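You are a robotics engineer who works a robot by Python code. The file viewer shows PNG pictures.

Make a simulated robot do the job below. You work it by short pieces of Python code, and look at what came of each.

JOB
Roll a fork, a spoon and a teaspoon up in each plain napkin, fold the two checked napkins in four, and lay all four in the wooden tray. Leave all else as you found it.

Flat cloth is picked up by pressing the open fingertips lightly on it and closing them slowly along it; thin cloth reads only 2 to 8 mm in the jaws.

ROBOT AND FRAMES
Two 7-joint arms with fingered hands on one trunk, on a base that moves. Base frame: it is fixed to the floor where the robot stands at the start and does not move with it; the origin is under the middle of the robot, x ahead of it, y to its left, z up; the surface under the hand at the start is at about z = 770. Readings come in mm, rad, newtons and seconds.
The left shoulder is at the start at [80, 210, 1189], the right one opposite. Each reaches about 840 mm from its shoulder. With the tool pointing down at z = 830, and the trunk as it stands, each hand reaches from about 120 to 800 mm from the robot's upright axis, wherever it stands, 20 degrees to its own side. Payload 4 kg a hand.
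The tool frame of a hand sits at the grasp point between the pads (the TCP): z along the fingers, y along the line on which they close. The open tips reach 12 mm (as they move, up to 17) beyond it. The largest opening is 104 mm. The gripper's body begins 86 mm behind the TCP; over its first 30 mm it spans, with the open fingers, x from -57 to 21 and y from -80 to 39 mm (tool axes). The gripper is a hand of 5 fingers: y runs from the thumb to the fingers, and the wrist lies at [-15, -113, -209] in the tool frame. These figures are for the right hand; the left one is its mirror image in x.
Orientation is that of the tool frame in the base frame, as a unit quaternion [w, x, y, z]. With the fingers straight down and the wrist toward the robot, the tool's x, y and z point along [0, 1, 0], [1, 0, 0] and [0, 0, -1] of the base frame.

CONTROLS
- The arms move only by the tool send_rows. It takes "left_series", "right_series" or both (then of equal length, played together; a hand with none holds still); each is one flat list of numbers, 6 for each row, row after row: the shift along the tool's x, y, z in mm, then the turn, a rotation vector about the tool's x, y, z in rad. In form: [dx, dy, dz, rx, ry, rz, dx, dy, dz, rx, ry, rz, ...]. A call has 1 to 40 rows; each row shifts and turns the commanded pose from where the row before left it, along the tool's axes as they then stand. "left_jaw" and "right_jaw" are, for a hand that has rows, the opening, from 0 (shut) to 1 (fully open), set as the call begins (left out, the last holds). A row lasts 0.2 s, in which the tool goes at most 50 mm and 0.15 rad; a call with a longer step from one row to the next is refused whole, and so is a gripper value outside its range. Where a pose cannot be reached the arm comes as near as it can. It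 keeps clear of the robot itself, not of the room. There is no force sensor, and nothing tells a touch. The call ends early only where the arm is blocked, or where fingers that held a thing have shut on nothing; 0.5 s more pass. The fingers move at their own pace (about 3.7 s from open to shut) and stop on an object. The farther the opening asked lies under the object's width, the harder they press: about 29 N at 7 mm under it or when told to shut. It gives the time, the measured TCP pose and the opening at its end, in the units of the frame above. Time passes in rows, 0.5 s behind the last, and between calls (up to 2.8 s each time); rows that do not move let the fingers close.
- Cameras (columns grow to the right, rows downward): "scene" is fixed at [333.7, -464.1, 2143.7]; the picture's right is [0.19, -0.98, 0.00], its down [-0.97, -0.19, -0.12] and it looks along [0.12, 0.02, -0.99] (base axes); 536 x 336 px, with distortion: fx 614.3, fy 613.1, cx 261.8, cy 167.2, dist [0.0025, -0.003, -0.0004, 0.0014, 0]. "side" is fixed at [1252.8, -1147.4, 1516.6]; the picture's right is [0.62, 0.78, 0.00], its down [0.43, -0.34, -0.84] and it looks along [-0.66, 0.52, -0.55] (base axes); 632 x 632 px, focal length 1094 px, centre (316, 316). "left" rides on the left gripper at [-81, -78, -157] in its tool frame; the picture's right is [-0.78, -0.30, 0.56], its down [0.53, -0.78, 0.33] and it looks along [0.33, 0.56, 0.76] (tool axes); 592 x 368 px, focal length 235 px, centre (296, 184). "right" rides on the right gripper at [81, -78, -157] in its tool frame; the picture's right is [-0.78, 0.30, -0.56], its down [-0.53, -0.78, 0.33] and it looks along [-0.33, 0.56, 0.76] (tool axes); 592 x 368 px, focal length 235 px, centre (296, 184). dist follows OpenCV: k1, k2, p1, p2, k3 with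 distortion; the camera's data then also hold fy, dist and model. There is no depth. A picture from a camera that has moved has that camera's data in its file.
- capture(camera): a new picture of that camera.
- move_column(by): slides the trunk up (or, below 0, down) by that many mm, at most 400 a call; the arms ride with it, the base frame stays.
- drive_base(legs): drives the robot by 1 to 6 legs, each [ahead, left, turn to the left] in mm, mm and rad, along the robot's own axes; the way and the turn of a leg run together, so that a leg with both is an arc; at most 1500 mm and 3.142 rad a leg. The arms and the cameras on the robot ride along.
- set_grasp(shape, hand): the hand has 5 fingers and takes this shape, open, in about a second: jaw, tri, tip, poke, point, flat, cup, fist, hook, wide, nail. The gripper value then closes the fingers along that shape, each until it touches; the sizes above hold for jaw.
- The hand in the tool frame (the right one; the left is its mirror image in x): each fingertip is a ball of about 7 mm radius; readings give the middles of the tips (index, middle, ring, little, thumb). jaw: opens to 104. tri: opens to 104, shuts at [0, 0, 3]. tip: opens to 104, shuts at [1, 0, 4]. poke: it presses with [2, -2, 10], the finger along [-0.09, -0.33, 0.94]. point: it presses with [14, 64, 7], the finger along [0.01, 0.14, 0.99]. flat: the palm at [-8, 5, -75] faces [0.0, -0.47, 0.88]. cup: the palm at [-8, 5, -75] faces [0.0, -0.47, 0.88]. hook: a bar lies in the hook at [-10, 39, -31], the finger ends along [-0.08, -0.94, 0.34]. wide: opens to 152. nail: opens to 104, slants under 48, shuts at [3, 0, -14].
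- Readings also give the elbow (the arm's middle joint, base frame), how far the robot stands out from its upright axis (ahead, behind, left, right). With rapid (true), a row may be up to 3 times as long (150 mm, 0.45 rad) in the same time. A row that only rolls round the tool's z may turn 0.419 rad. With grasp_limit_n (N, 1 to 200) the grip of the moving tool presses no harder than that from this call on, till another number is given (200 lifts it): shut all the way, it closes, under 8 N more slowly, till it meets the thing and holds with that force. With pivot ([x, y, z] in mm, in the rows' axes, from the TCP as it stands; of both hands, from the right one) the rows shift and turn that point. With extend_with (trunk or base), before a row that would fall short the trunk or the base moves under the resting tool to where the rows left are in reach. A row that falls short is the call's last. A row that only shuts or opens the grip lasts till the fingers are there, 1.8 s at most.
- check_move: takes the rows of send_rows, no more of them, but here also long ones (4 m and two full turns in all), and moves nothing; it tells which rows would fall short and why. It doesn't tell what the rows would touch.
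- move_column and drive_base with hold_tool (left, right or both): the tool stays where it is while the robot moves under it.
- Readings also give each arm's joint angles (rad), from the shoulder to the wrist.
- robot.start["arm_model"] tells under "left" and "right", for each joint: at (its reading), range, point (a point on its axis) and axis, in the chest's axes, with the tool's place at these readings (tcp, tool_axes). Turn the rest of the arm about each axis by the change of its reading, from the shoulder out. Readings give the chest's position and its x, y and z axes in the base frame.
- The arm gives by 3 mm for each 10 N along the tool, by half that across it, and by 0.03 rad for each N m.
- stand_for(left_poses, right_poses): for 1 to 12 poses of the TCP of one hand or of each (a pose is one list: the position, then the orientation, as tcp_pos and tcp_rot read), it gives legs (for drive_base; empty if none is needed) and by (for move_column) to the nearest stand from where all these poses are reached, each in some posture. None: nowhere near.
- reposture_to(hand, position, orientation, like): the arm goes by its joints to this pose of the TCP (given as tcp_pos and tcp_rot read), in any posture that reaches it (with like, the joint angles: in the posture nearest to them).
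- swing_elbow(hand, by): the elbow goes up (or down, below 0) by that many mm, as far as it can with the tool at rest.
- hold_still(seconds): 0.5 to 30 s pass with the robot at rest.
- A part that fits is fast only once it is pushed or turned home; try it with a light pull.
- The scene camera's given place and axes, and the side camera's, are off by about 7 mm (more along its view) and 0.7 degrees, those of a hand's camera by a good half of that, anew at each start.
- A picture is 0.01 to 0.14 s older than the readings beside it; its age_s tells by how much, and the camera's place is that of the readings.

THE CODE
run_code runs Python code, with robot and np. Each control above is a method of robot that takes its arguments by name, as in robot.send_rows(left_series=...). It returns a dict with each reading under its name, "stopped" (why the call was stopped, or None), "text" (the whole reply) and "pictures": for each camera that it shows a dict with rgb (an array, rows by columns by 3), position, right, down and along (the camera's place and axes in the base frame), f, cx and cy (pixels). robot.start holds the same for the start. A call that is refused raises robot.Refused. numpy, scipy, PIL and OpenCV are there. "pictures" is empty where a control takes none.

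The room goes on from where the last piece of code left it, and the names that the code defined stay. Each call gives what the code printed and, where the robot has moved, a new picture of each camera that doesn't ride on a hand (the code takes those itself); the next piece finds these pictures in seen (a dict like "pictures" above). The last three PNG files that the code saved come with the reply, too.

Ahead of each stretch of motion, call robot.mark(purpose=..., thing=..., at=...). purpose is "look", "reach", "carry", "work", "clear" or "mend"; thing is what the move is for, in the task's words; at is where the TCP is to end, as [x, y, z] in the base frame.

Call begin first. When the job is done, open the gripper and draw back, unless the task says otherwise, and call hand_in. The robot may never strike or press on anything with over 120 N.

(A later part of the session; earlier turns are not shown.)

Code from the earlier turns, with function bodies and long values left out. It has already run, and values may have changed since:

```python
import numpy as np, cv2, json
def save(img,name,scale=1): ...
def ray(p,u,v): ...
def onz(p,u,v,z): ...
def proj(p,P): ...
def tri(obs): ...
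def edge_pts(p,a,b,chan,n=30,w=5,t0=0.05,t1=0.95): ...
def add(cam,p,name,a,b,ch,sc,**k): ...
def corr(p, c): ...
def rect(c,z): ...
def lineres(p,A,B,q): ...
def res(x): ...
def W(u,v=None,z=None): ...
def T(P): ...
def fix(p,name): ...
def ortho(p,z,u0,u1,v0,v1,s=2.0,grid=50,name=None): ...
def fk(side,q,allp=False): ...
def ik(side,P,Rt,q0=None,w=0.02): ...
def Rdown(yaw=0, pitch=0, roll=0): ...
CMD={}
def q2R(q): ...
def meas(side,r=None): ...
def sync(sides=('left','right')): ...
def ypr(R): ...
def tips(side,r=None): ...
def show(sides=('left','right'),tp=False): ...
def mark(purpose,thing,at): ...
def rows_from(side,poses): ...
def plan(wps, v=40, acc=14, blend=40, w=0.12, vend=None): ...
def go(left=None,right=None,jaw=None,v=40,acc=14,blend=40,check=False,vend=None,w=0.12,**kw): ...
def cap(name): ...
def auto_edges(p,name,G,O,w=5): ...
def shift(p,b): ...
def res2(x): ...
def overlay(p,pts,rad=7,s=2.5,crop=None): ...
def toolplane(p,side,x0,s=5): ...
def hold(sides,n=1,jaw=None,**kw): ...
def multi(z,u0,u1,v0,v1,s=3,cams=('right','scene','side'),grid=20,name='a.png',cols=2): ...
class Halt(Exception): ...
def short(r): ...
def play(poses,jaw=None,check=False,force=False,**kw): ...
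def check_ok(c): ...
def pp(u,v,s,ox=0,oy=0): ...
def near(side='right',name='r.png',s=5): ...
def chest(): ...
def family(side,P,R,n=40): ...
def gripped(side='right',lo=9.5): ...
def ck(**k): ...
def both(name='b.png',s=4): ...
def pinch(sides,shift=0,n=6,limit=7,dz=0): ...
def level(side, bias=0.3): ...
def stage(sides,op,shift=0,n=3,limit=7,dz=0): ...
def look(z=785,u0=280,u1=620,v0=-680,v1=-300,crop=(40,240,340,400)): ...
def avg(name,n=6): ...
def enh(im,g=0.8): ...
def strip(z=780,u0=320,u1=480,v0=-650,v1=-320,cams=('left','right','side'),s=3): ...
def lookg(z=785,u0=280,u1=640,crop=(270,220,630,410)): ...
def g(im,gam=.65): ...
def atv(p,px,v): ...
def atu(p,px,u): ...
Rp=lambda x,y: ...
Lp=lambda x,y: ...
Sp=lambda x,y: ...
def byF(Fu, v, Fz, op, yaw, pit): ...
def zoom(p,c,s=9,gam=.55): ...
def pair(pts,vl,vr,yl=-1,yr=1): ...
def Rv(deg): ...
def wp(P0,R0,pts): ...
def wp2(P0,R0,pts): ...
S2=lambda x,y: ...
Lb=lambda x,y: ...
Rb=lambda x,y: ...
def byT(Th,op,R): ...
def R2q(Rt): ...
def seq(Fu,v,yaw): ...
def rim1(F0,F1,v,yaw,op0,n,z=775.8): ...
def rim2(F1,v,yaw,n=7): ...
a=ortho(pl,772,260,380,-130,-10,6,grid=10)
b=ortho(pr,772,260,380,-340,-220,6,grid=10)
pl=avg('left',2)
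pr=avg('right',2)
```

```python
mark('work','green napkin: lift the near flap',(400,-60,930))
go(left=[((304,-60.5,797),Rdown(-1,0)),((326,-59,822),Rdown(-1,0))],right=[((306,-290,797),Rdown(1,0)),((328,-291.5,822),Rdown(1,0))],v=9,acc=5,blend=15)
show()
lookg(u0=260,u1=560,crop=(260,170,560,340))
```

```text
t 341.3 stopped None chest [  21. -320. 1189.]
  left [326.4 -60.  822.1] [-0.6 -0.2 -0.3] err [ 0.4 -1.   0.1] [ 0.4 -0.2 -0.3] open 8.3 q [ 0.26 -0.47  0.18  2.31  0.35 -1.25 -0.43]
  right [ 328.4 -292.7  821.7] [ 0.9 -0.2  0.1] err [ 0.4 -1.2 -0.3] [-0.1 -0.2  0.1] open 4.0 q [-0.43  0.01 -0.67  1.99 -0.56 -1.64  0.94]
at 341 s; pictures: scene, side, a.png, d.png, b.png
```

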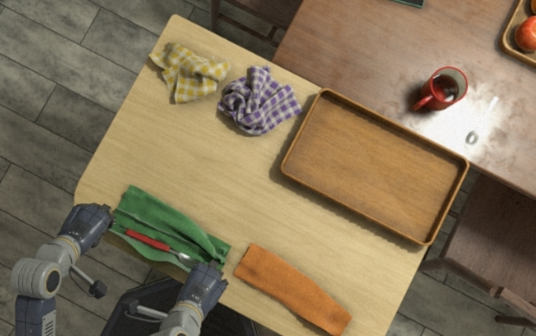

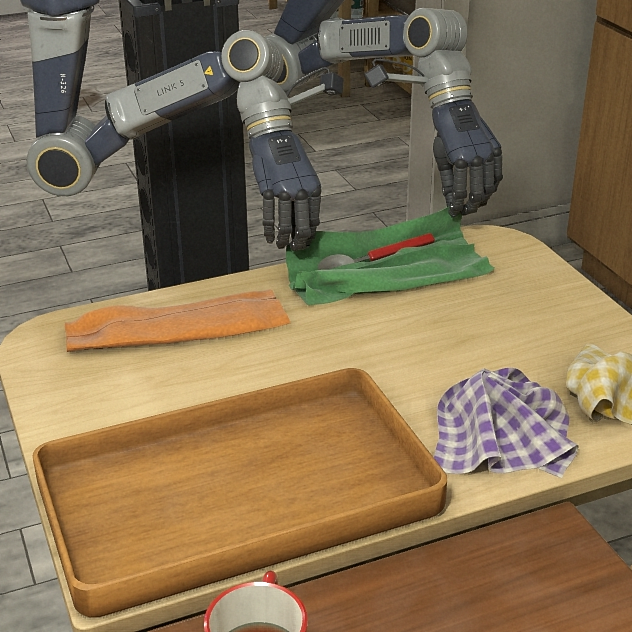

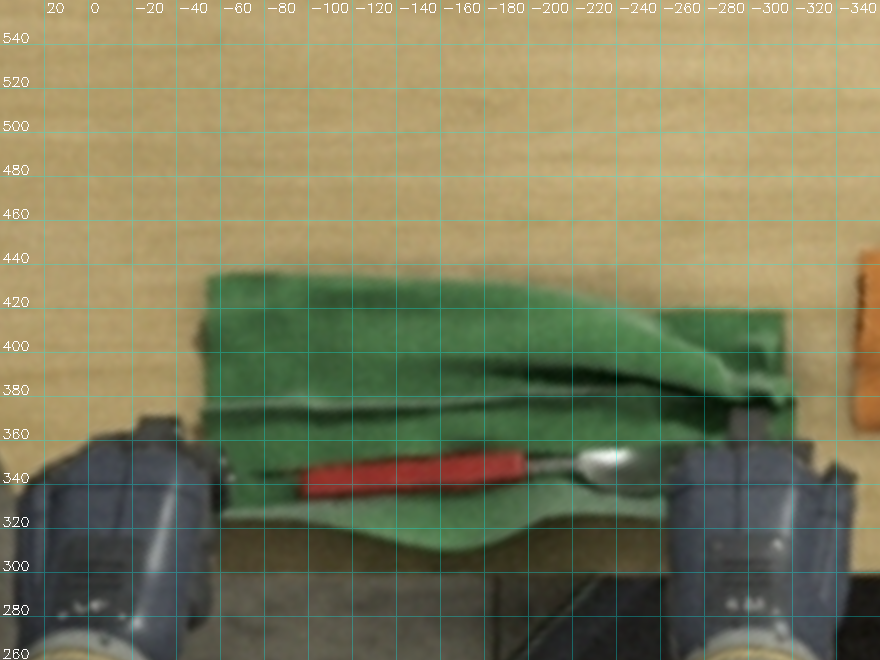

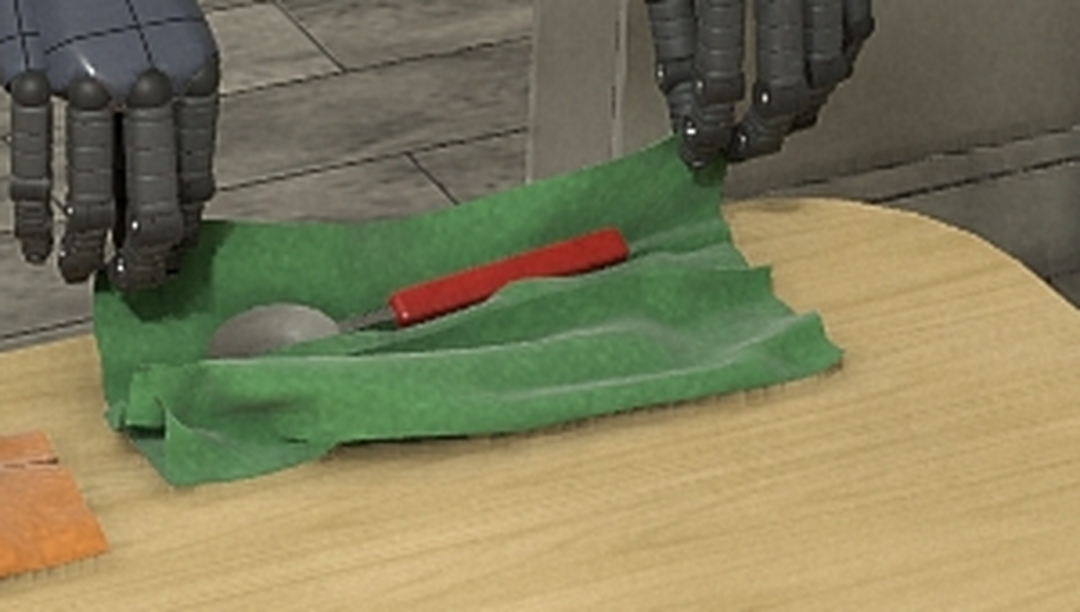

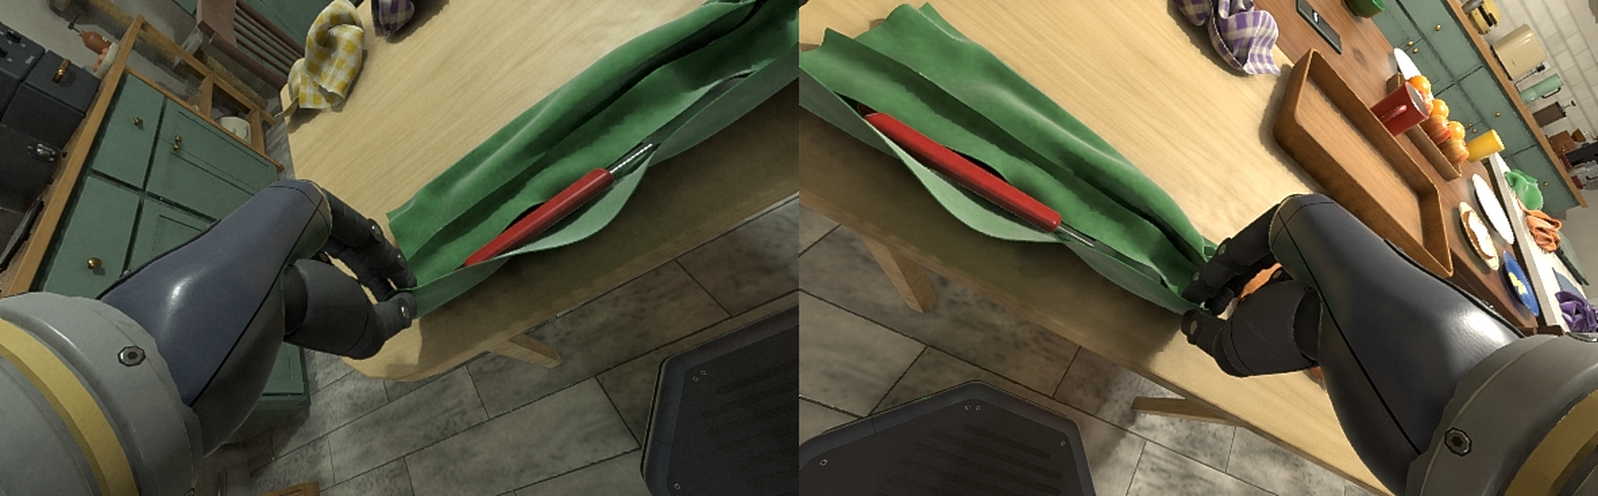

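```python
pl=avg('left',3);pr=avg('right',3);ps=avg('side',3)
save(np.vstack([zoom(pl,(290,30,592,240),4,.6)[:, :1200],zoom(pr,(0,40,302,250),4,.6)[:, :1200]]),'b.png')
save(zoom(ps,(280,200,500,310),6,.8),'d.png')
```

```text
at 341 s; pictures: b.png, d.png
```

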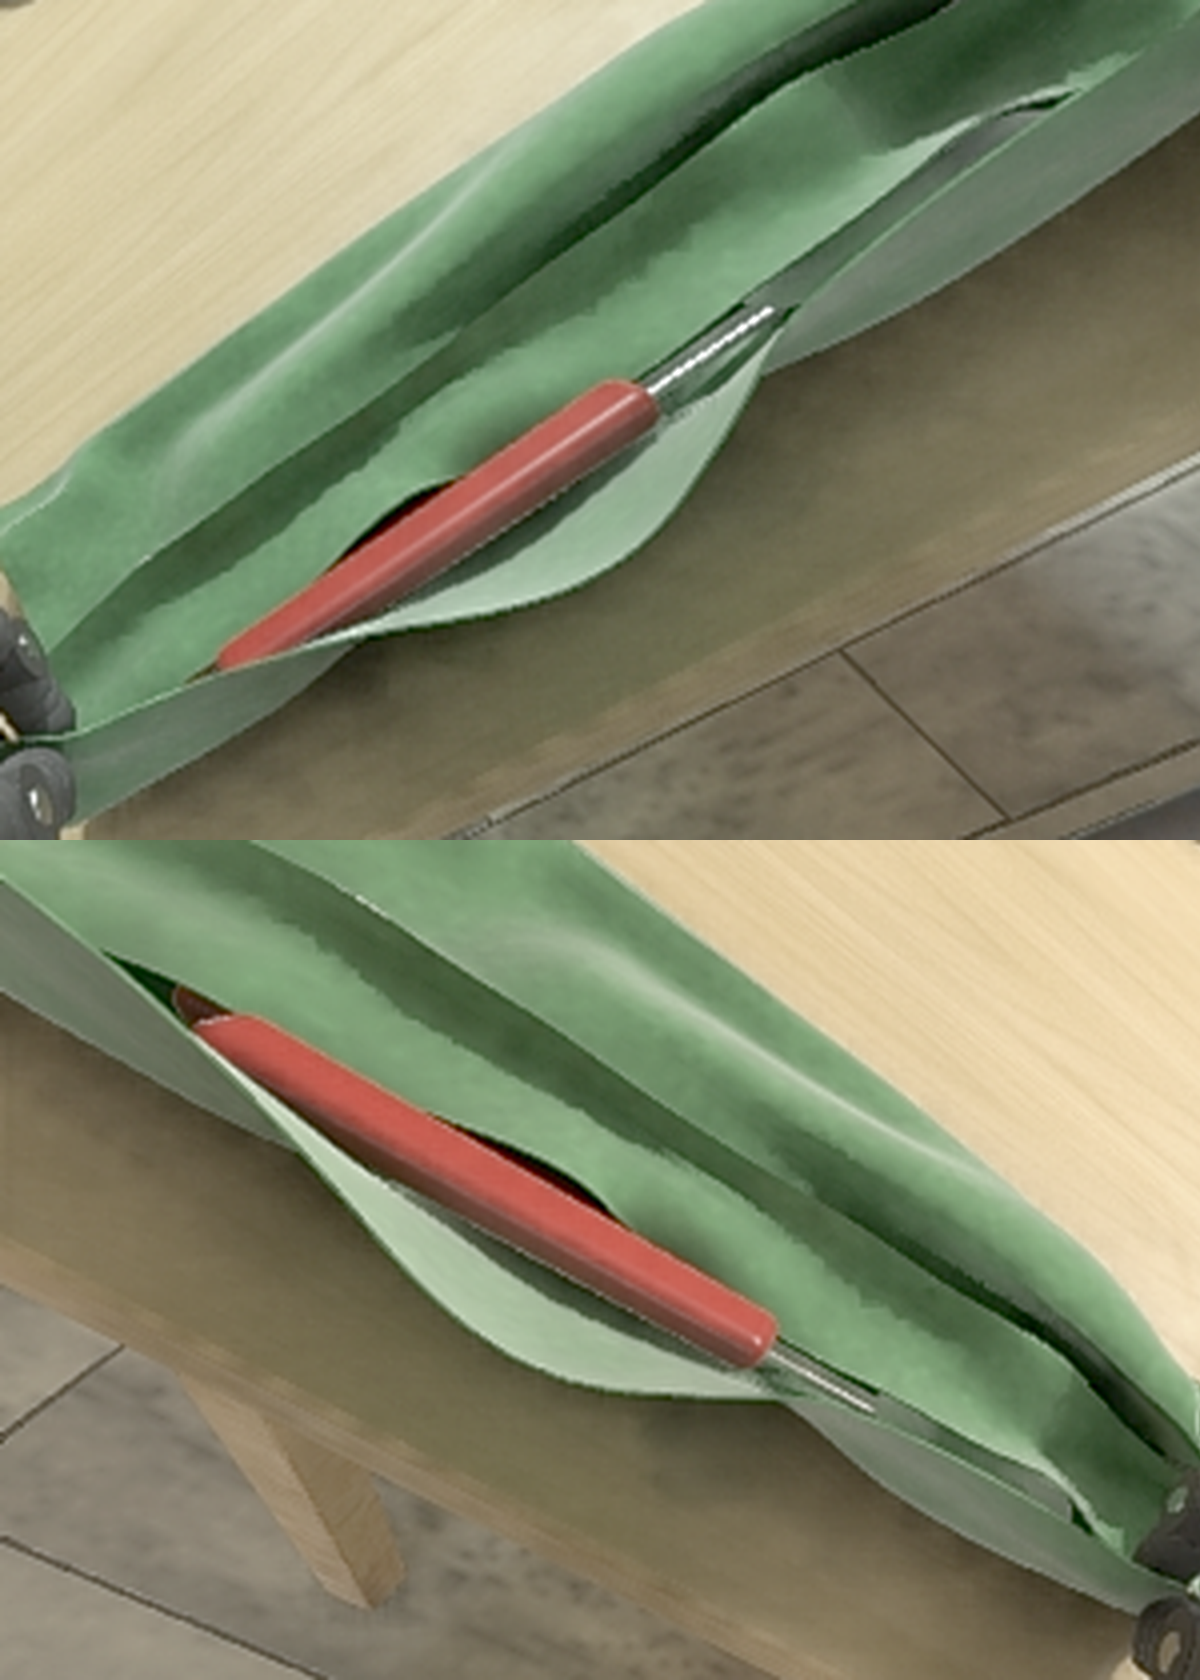

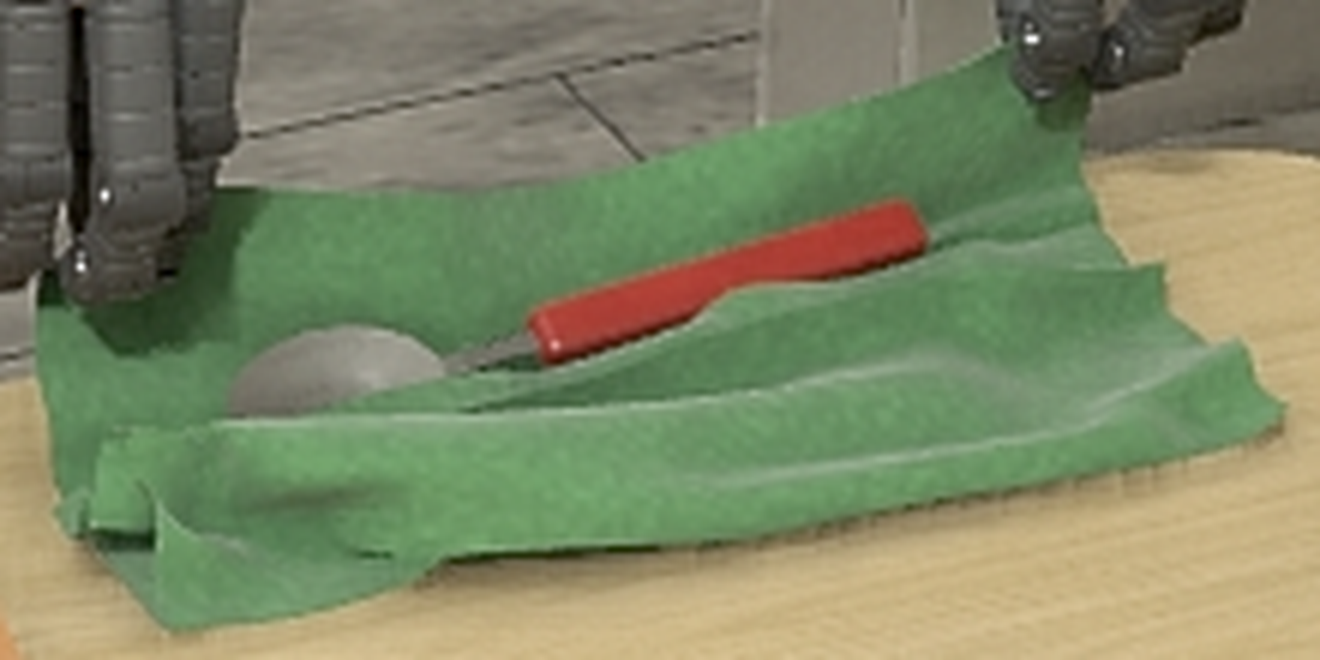

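```python
go(left=[((340,-56,858),Rdown(-1,0))],right=[((342,-293,858),Rdown(1,0))],v=8,acc=5,blend=15)
show()
def lk2():
    pl=cap('left');pr=cap('right');ps=cap('side')
    ortho(cap('scene'),785,280,520,-360,0,2.6,name='a.png',grid=20)
    save(zoom(ps,(270,130,540,330),4,.8),'d.png')
    save(np.hstack([g(pl['rgb'],.7),g(pr['rgb'],.7)]),'b.png',1.35)
lk2()
```

```text
t 343.0 stopped None chest [  21. -320. 1189.]
  left [340.8 -57.6 857.7] [-0.6 -0.  -0.3] err [ 0.8 -1.6 -0.3] [ 0.4 -0.  -0.3] open 8.3 q [ 0.25 -0.32  0.2   2.37  0.33 -1.45 -0.37]
  right [ 343.3 -293.5  858.1] [ 0.9 -0.2  0.1] err [ 1.3 -0.5  0.1] [-0.1 -0.2  0.1] open 4.0 q [-0.43  0.13 -0.65  2.04 -0.5  -1.78  0.89]
at 343 s; pictures: scene, side, a.png, d.png, b.png
```

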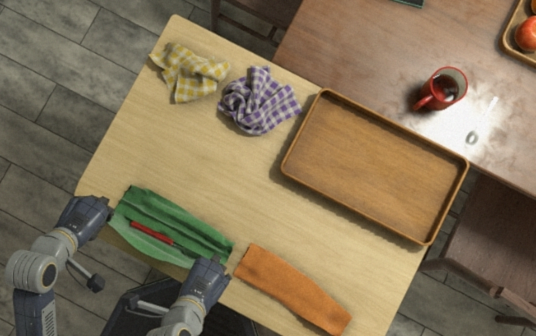

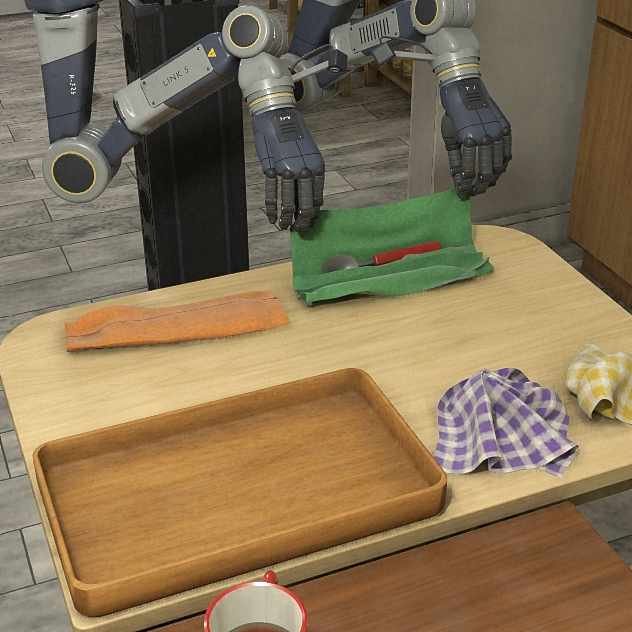

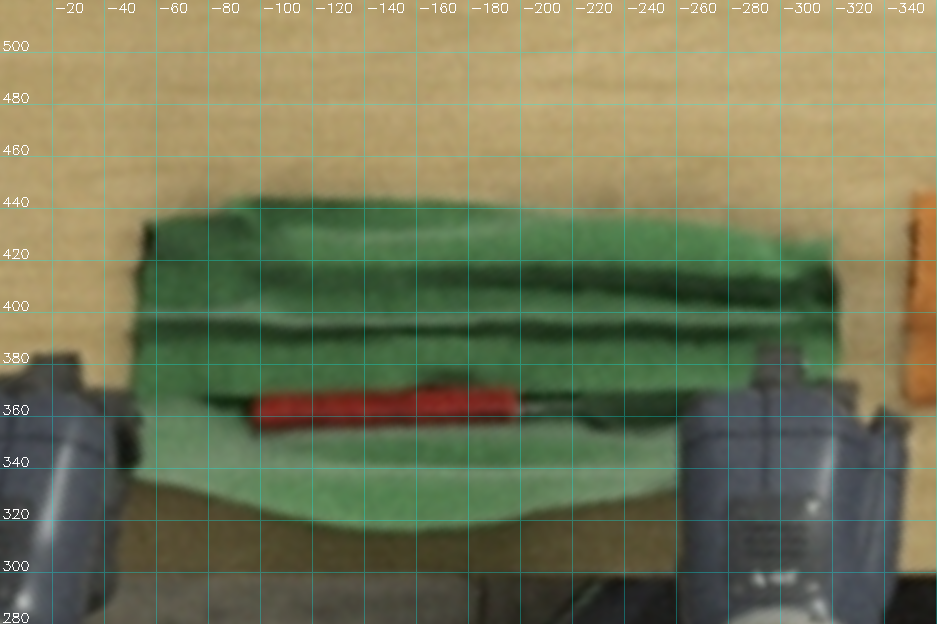

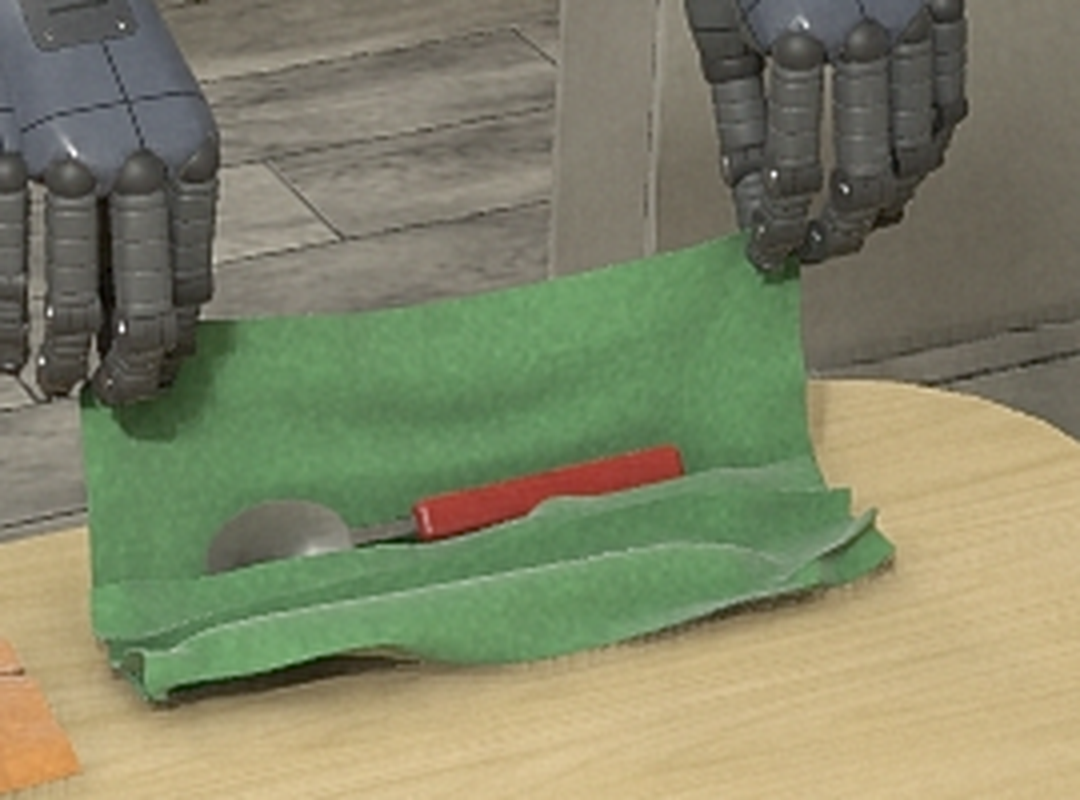

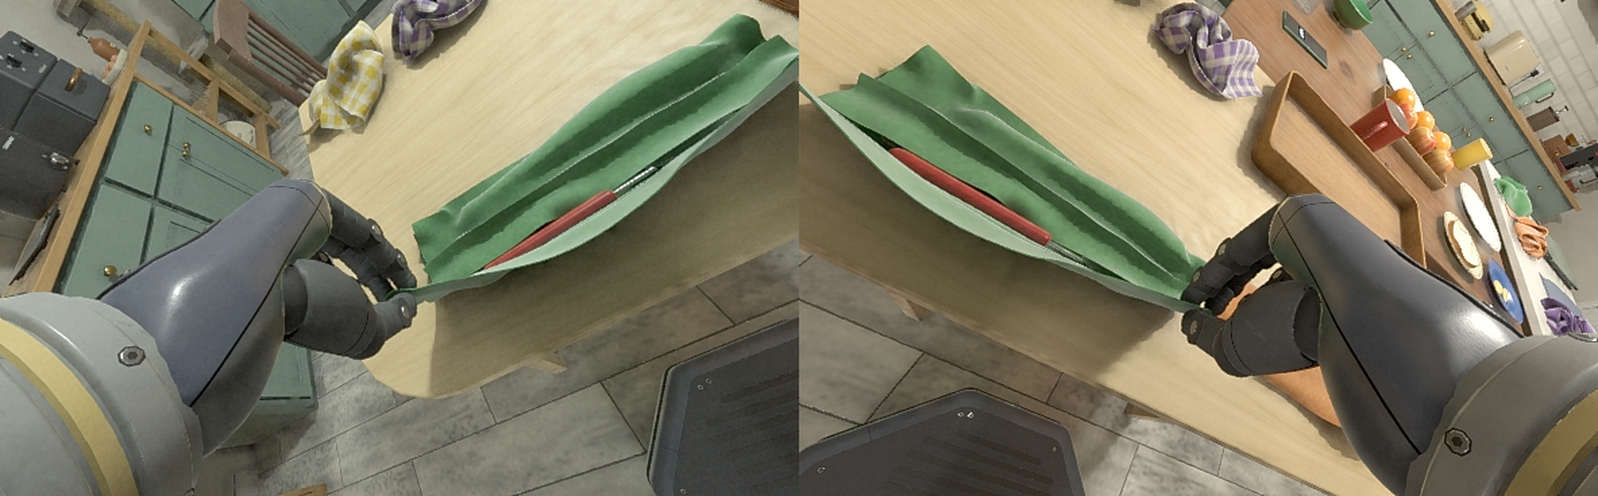

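```python
go(left=[((352,-55.5,898),Rdown(-1,0))],right=[((354,-294,898),Rdown(1,0))],v=9,acc=5,blend=15)
show()
def lk2(crop=(270,100,540,330)):
    pl=cap('left');pr=cap('right');ps=cap('side')
    ortho(cap('scene'),785,280,520,-360,0,2.6,name='a.png',grid=20)
    save(zoom(ps,crop,4,.8),'d.png')
    save(np.hstack([g(pl['rgb'],.7),g(pr['rgb'],.7)]),'b.png',1.35)
lk2()
```

```text
t 345.0 stopped None chest [  22. -320. 1189.]
  left [352.  -57.1 898.1] [-0.6 -0.2 -0.3] err [ 0.  -1.6  0.1] [ 0.4 -0.2 -0.3] open 8.3 q [ 0.24 -0.12  0.21  2.42  0.3  -1.69 -0.33]
  right [ 354.5 -295.2  897.8] [ 0.9 -0.2  0.1] err [ 0.5 -1.2 -0.2] [-0.1 -0.2  0.1] open 4.0 q [-0.44  0.27 -0.62  2.08 -0.43 -1.92  0.84]
at 345 s; pictures: scene, side, a.png, d.png, b.png
```

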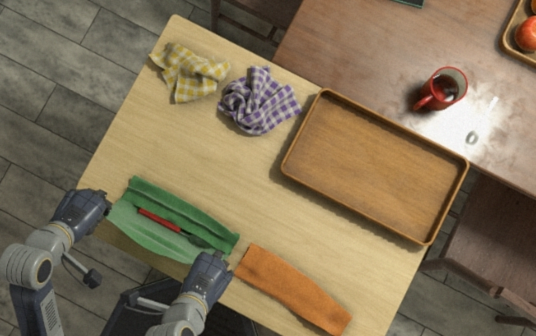

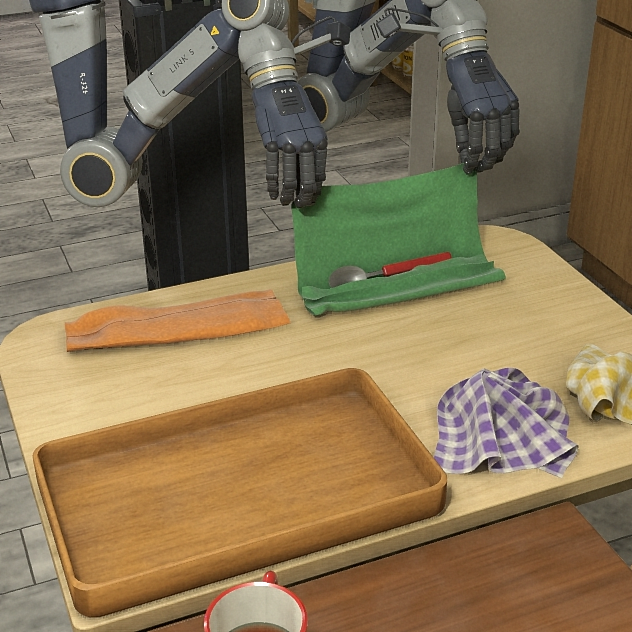

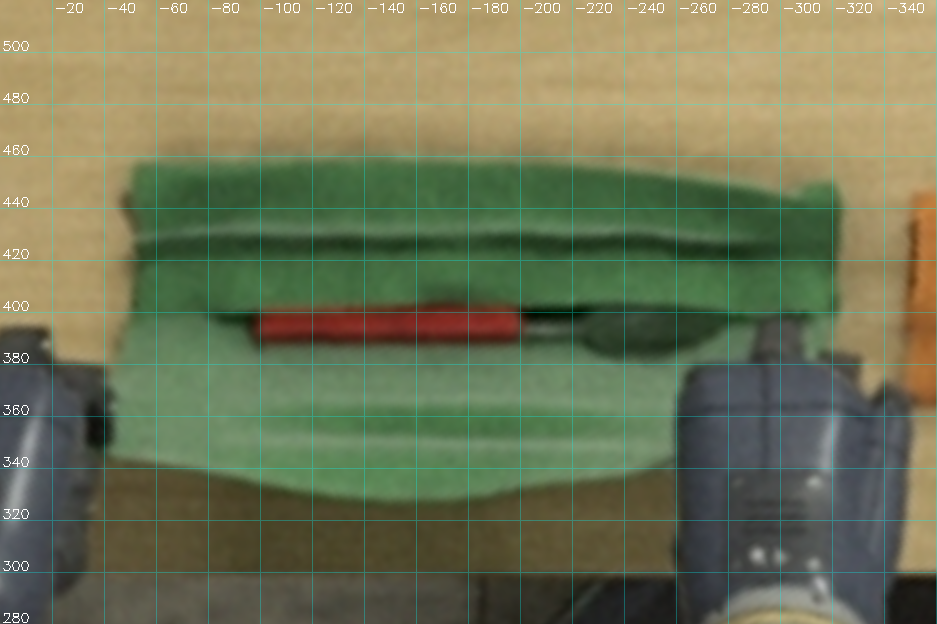

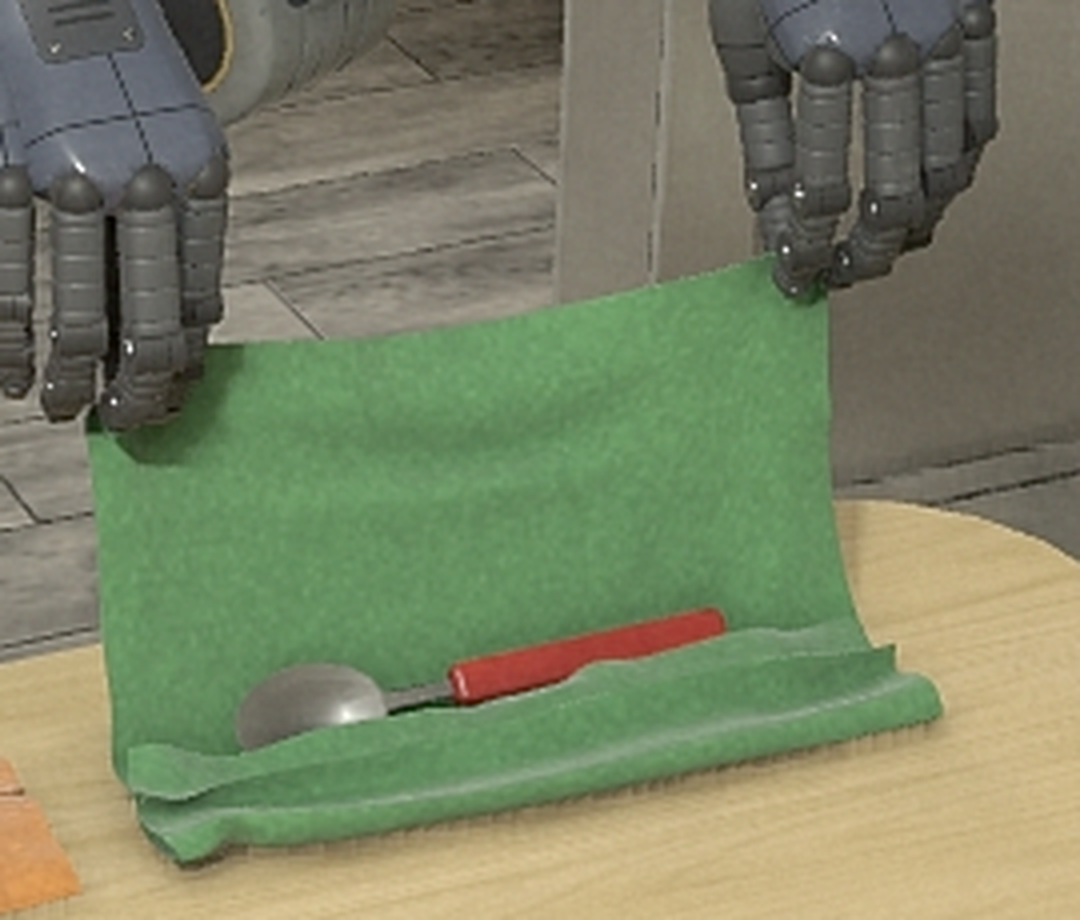

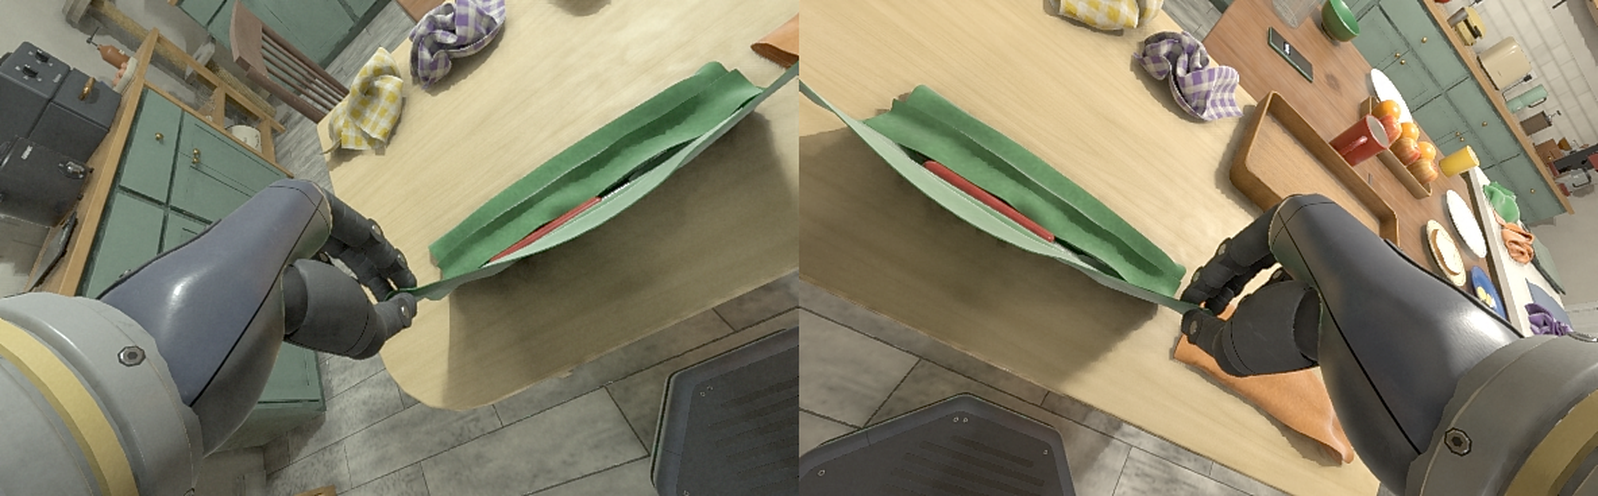

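```python
go(left=[((362,-55.5,930),Rdown(-1,0))],right=[((364,-294,930),Rdown(1,0))],v=9,acc=5,blend=15)
show()
lk2((270,110,540,340))
```

```text
t 346.7 stopped None chest [  22. -320. 1189.]
  left [362.2 -56.8 929.5] [-0.6 -0.  -0.3] err [ 0.2 -1.3 -0.5] [ 0.4 -0.  -0.3] open 8.3 q [ 0.23  0.06  0.21  2.43  0.28 -1.88 -0.29]
  right [ 364.4 -295.   930.3] [ 1.  -0.1  0.1] err [ 0.4 -1.   0.3] [ 0.  -0.1  0.1] open 4.0 q [-0.61  0.37 -0.41  2.09 -0.44 -2.01  0.74]
at 347 s; pictures: scene, side, a.png, d.png, b.png
```

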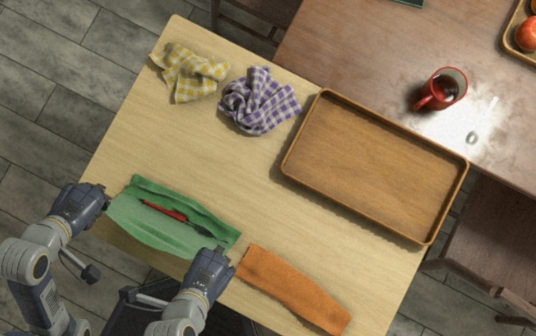

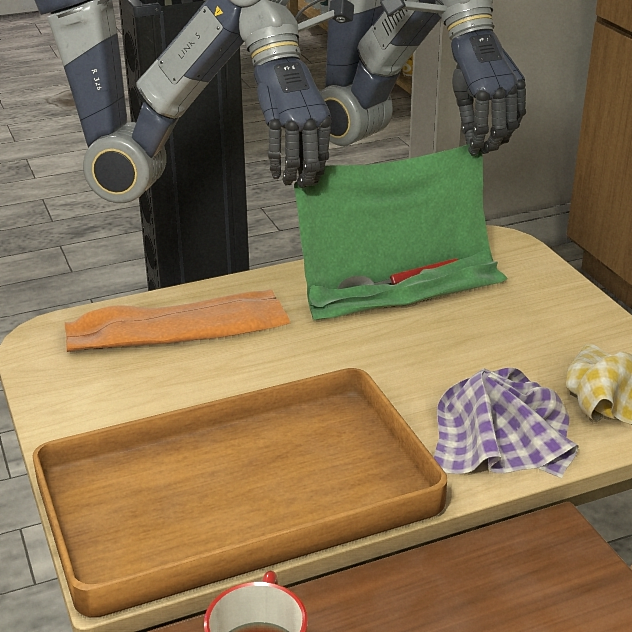

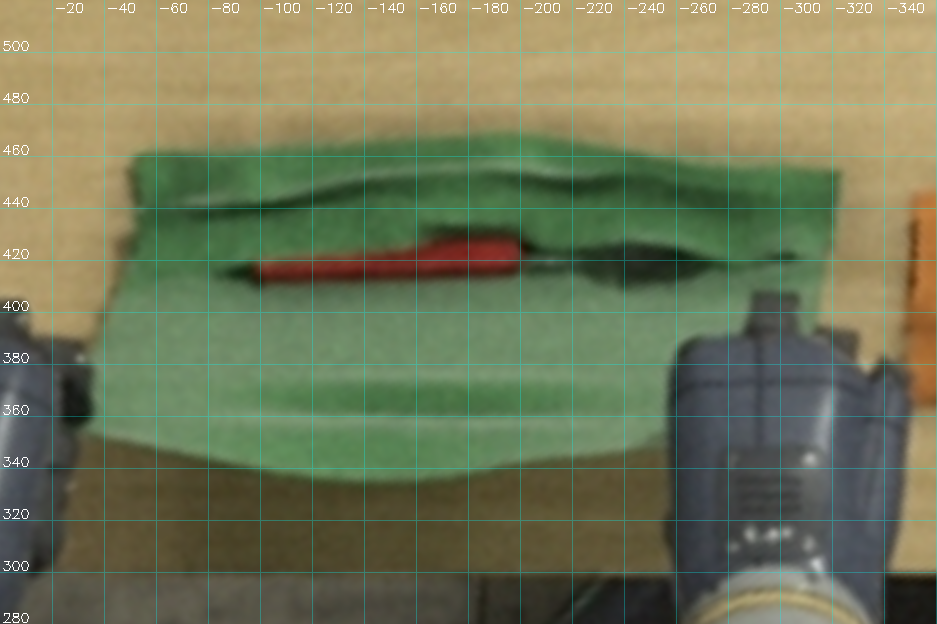

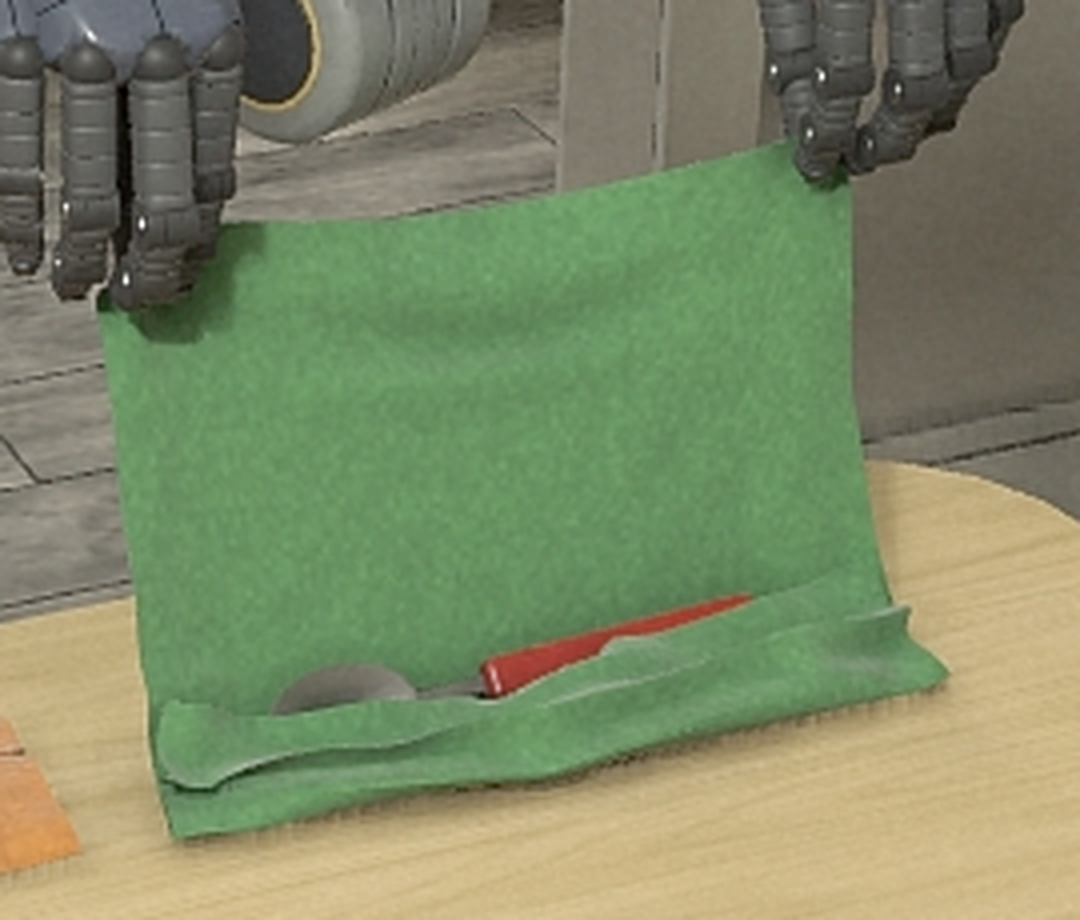

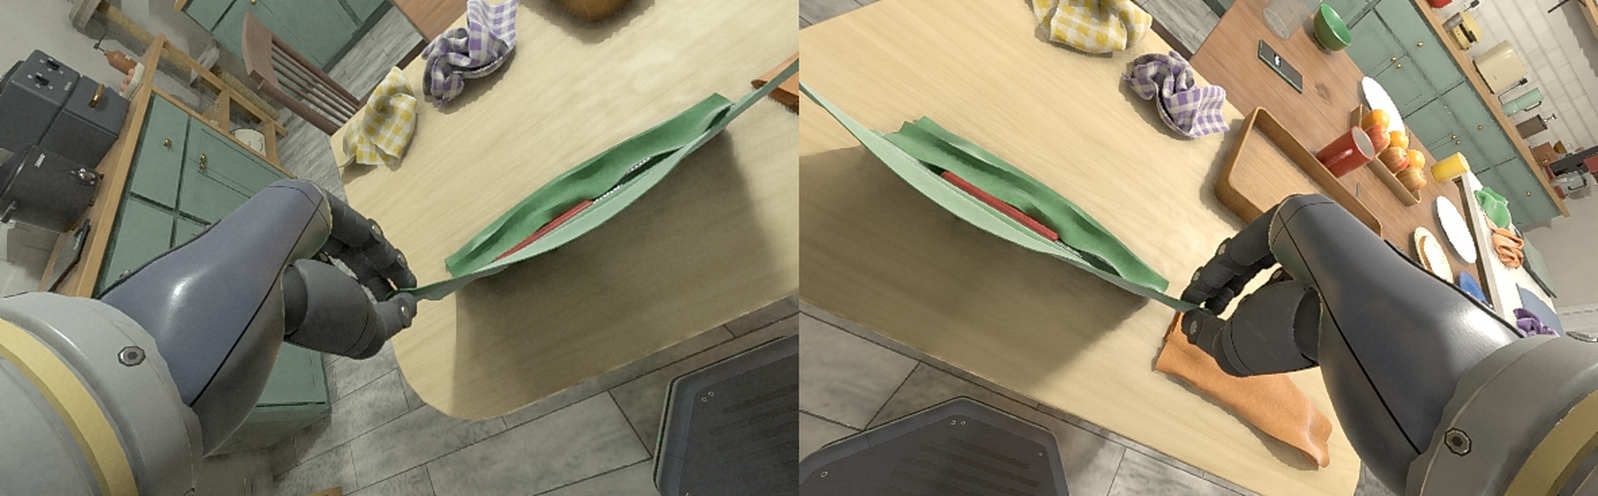

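```python
mark('work','green napkin: wrap the long flap over the cutlery',(552,-56,790))
pts=[]
for a,pit in [(-5,2),(15,6),(35,10),(55,14),(72,18)]:
    pts.append((412+145*np.sin(np.radians(a)),790+144*np.cos(np.radians(a)),pit))
pts.append((551,805,20))
print(np.round(pts,1))
w=pair(pts,-56,-293.5)
print(ck(**w,v=24,acc=8,blend=20))
go(**w,v=24,acc=8,blend=20)
show()
lookg(u0=340,u1=680,crop=(280,200,600,400))
```

```text
[[399.4 933.5   2. ]
 [449.5 929.1   6. ]
 [495.2 908.   10. ]
 [530.8 872.6  14. ]
 [549.9 834.5  18. ]
 [551.  805.   20. ]]
(13, ['every row is in reach'])
t 349.9 stopped None chest [  24. -320. 1189.]
  left [551.4 -56.9 805.2] [-0.6 20.1 -0.1] err [ 0.4 -0.9  0.2] [ 0.4  0.1 -0.1] open 8.3 q [ 0.12  0.57  0.06  1.34  0.02 -1.61 -0.18]
  right [ 551.5 -293.6  804.4] [ 0.9 20.   0.2] err [ 0.5 -0.1 -0.6] [-0.1  0.   0.2] open 4.0 q [-0.4   0.71 -0.14  1.11 -0.05 -1.55  0.51]
at 350 s; pictures: scene, side, a.png, d.png, b.png
```

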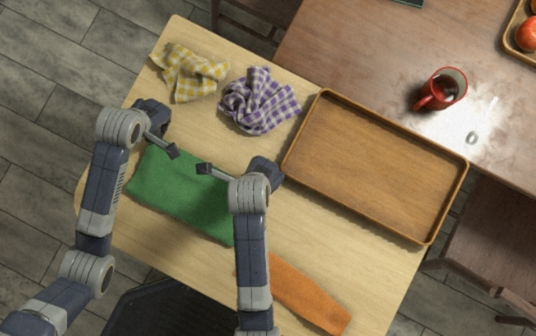

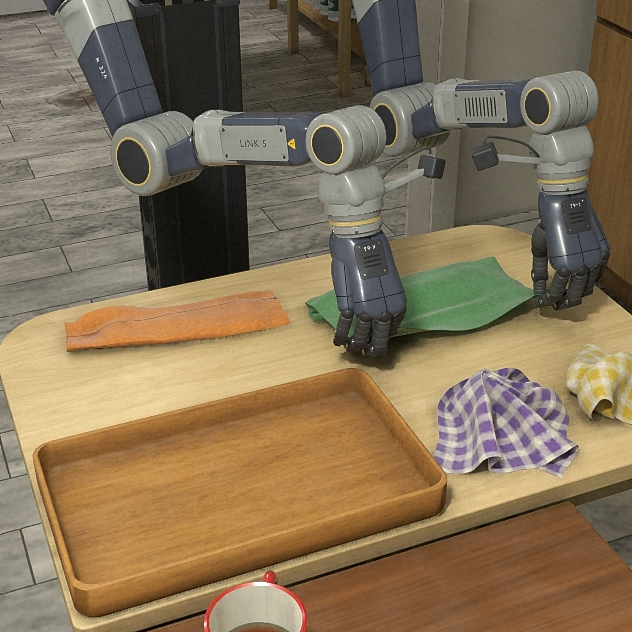

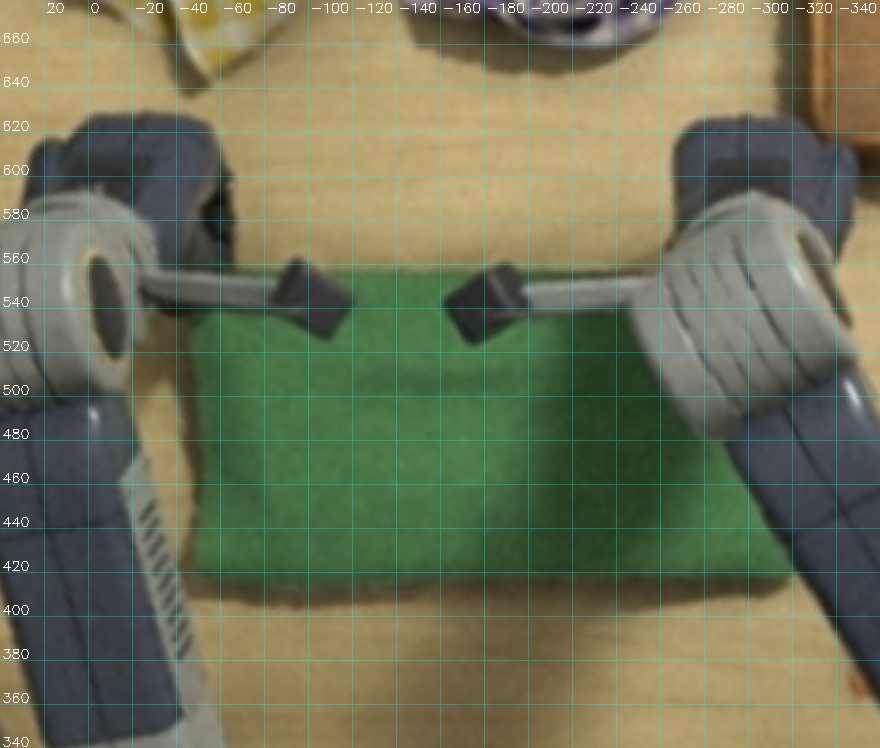

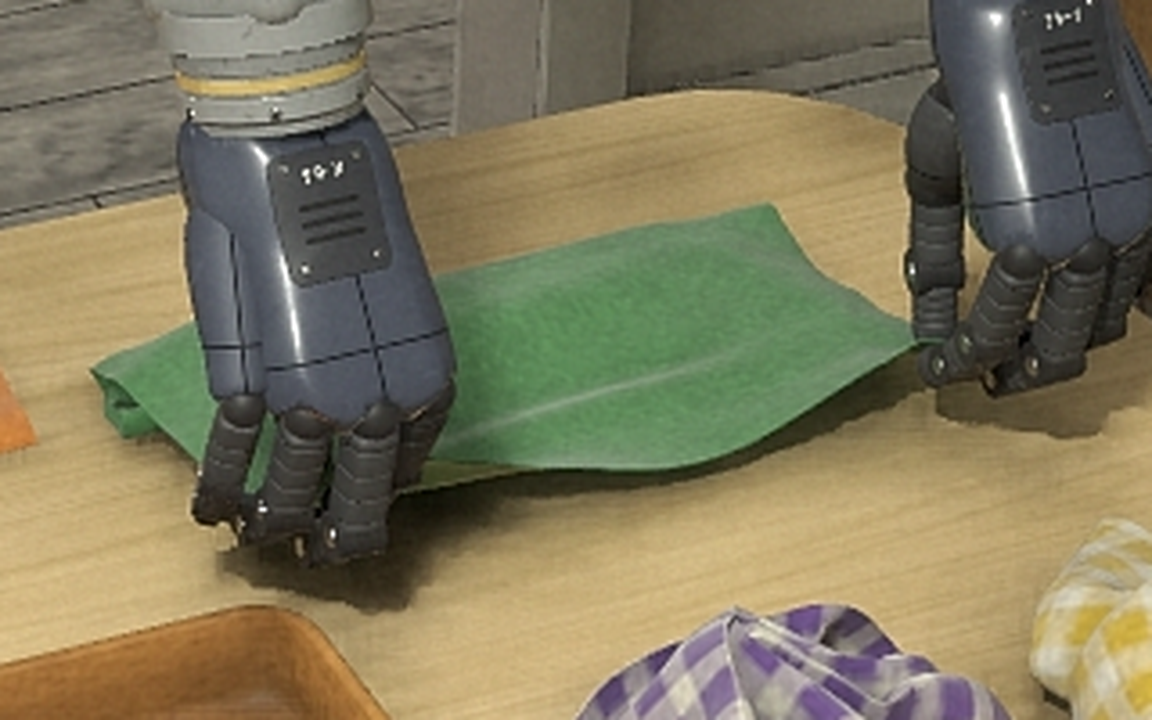

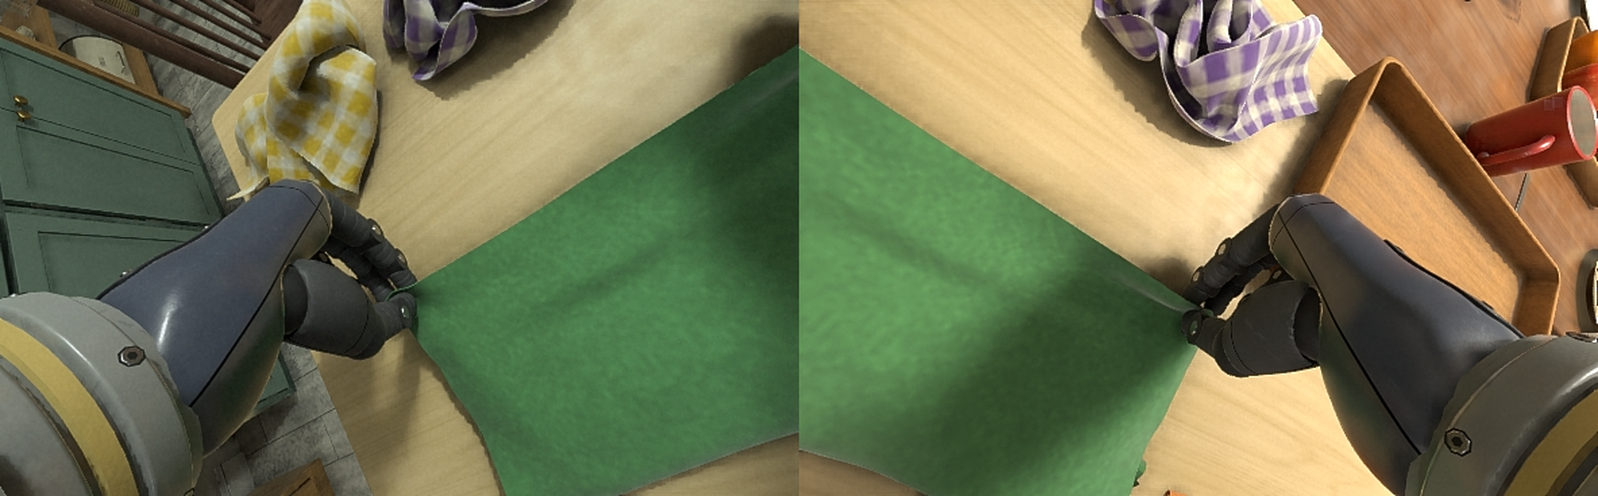

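```python
go(**pair([(555,791,20)],-56,-293.5),v=8,acc=6)
mark('clear','green napkin',(560,-56,803))
play({s:[(CMD[s][0]+np.array([5,0,11])*f,CMD[s][1]) for f in (0.1,0.3,0.6,1)] for s in ('left','right')},jaw={'left':72,'right':72})
show()
mark('reach','green roll by its empty ends',(440,-66,783))
go(left=[((545,-58,835),Rdown(-1,15)),((441,-66,835),Rdown(-1,0))],right=[((545,-295,835),Rdown(1,15)),((441,-300,835),Rdown(1,0))],v=35,acc=12,blend=25)
show()
lookg(u0=340,u1=680,crop=(280,200,600,400))
```

```text
t 352.5 stopped None chest [  23. -320. 1189.]
  left [560.6 -57.4 802.3] [-0.6 20.1 -0.1] err [ 0.6 -1.4  0.3] [ 0.4  0.1 -0.1] open 72.4 q [ 0.11  0.59  0.06  1.29  0.02 -1.59 -0.18]
  right [ 560.6 -293.   801.3] [ 0.9 19.8  0.2] err [ 0.6  0.5 -0.7] [-0.1 -0.2  0.2] open 73.6 q [-0.4   0.74 -0.14  1.06 -0.05 -1.52  0.51]
t 354.2 stopped None chest [  22. -320. 1189.]
  left [441.2 -67.6 834.5] [-0.7 -0.3 -0.1] err [ 0.2 -1.6 -0.5] [ 0.3 -0.3 -0.1] open 72.5 q [ 0.13 -0.01  0.11  2.05  0.16 -1.41 -0.24]
  right [ 441.7 -300.   834.8] [1.1 0.  0.2] err [ 0.7  0.  -0.2] [0.1 0.  0.2] open 73.2 q [-0.49  0.24 -0.3   1.8  -0.37 -1.55  0.7 ]
at 354 s; pictures: scene, side, a.png, d.png, b.png
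```

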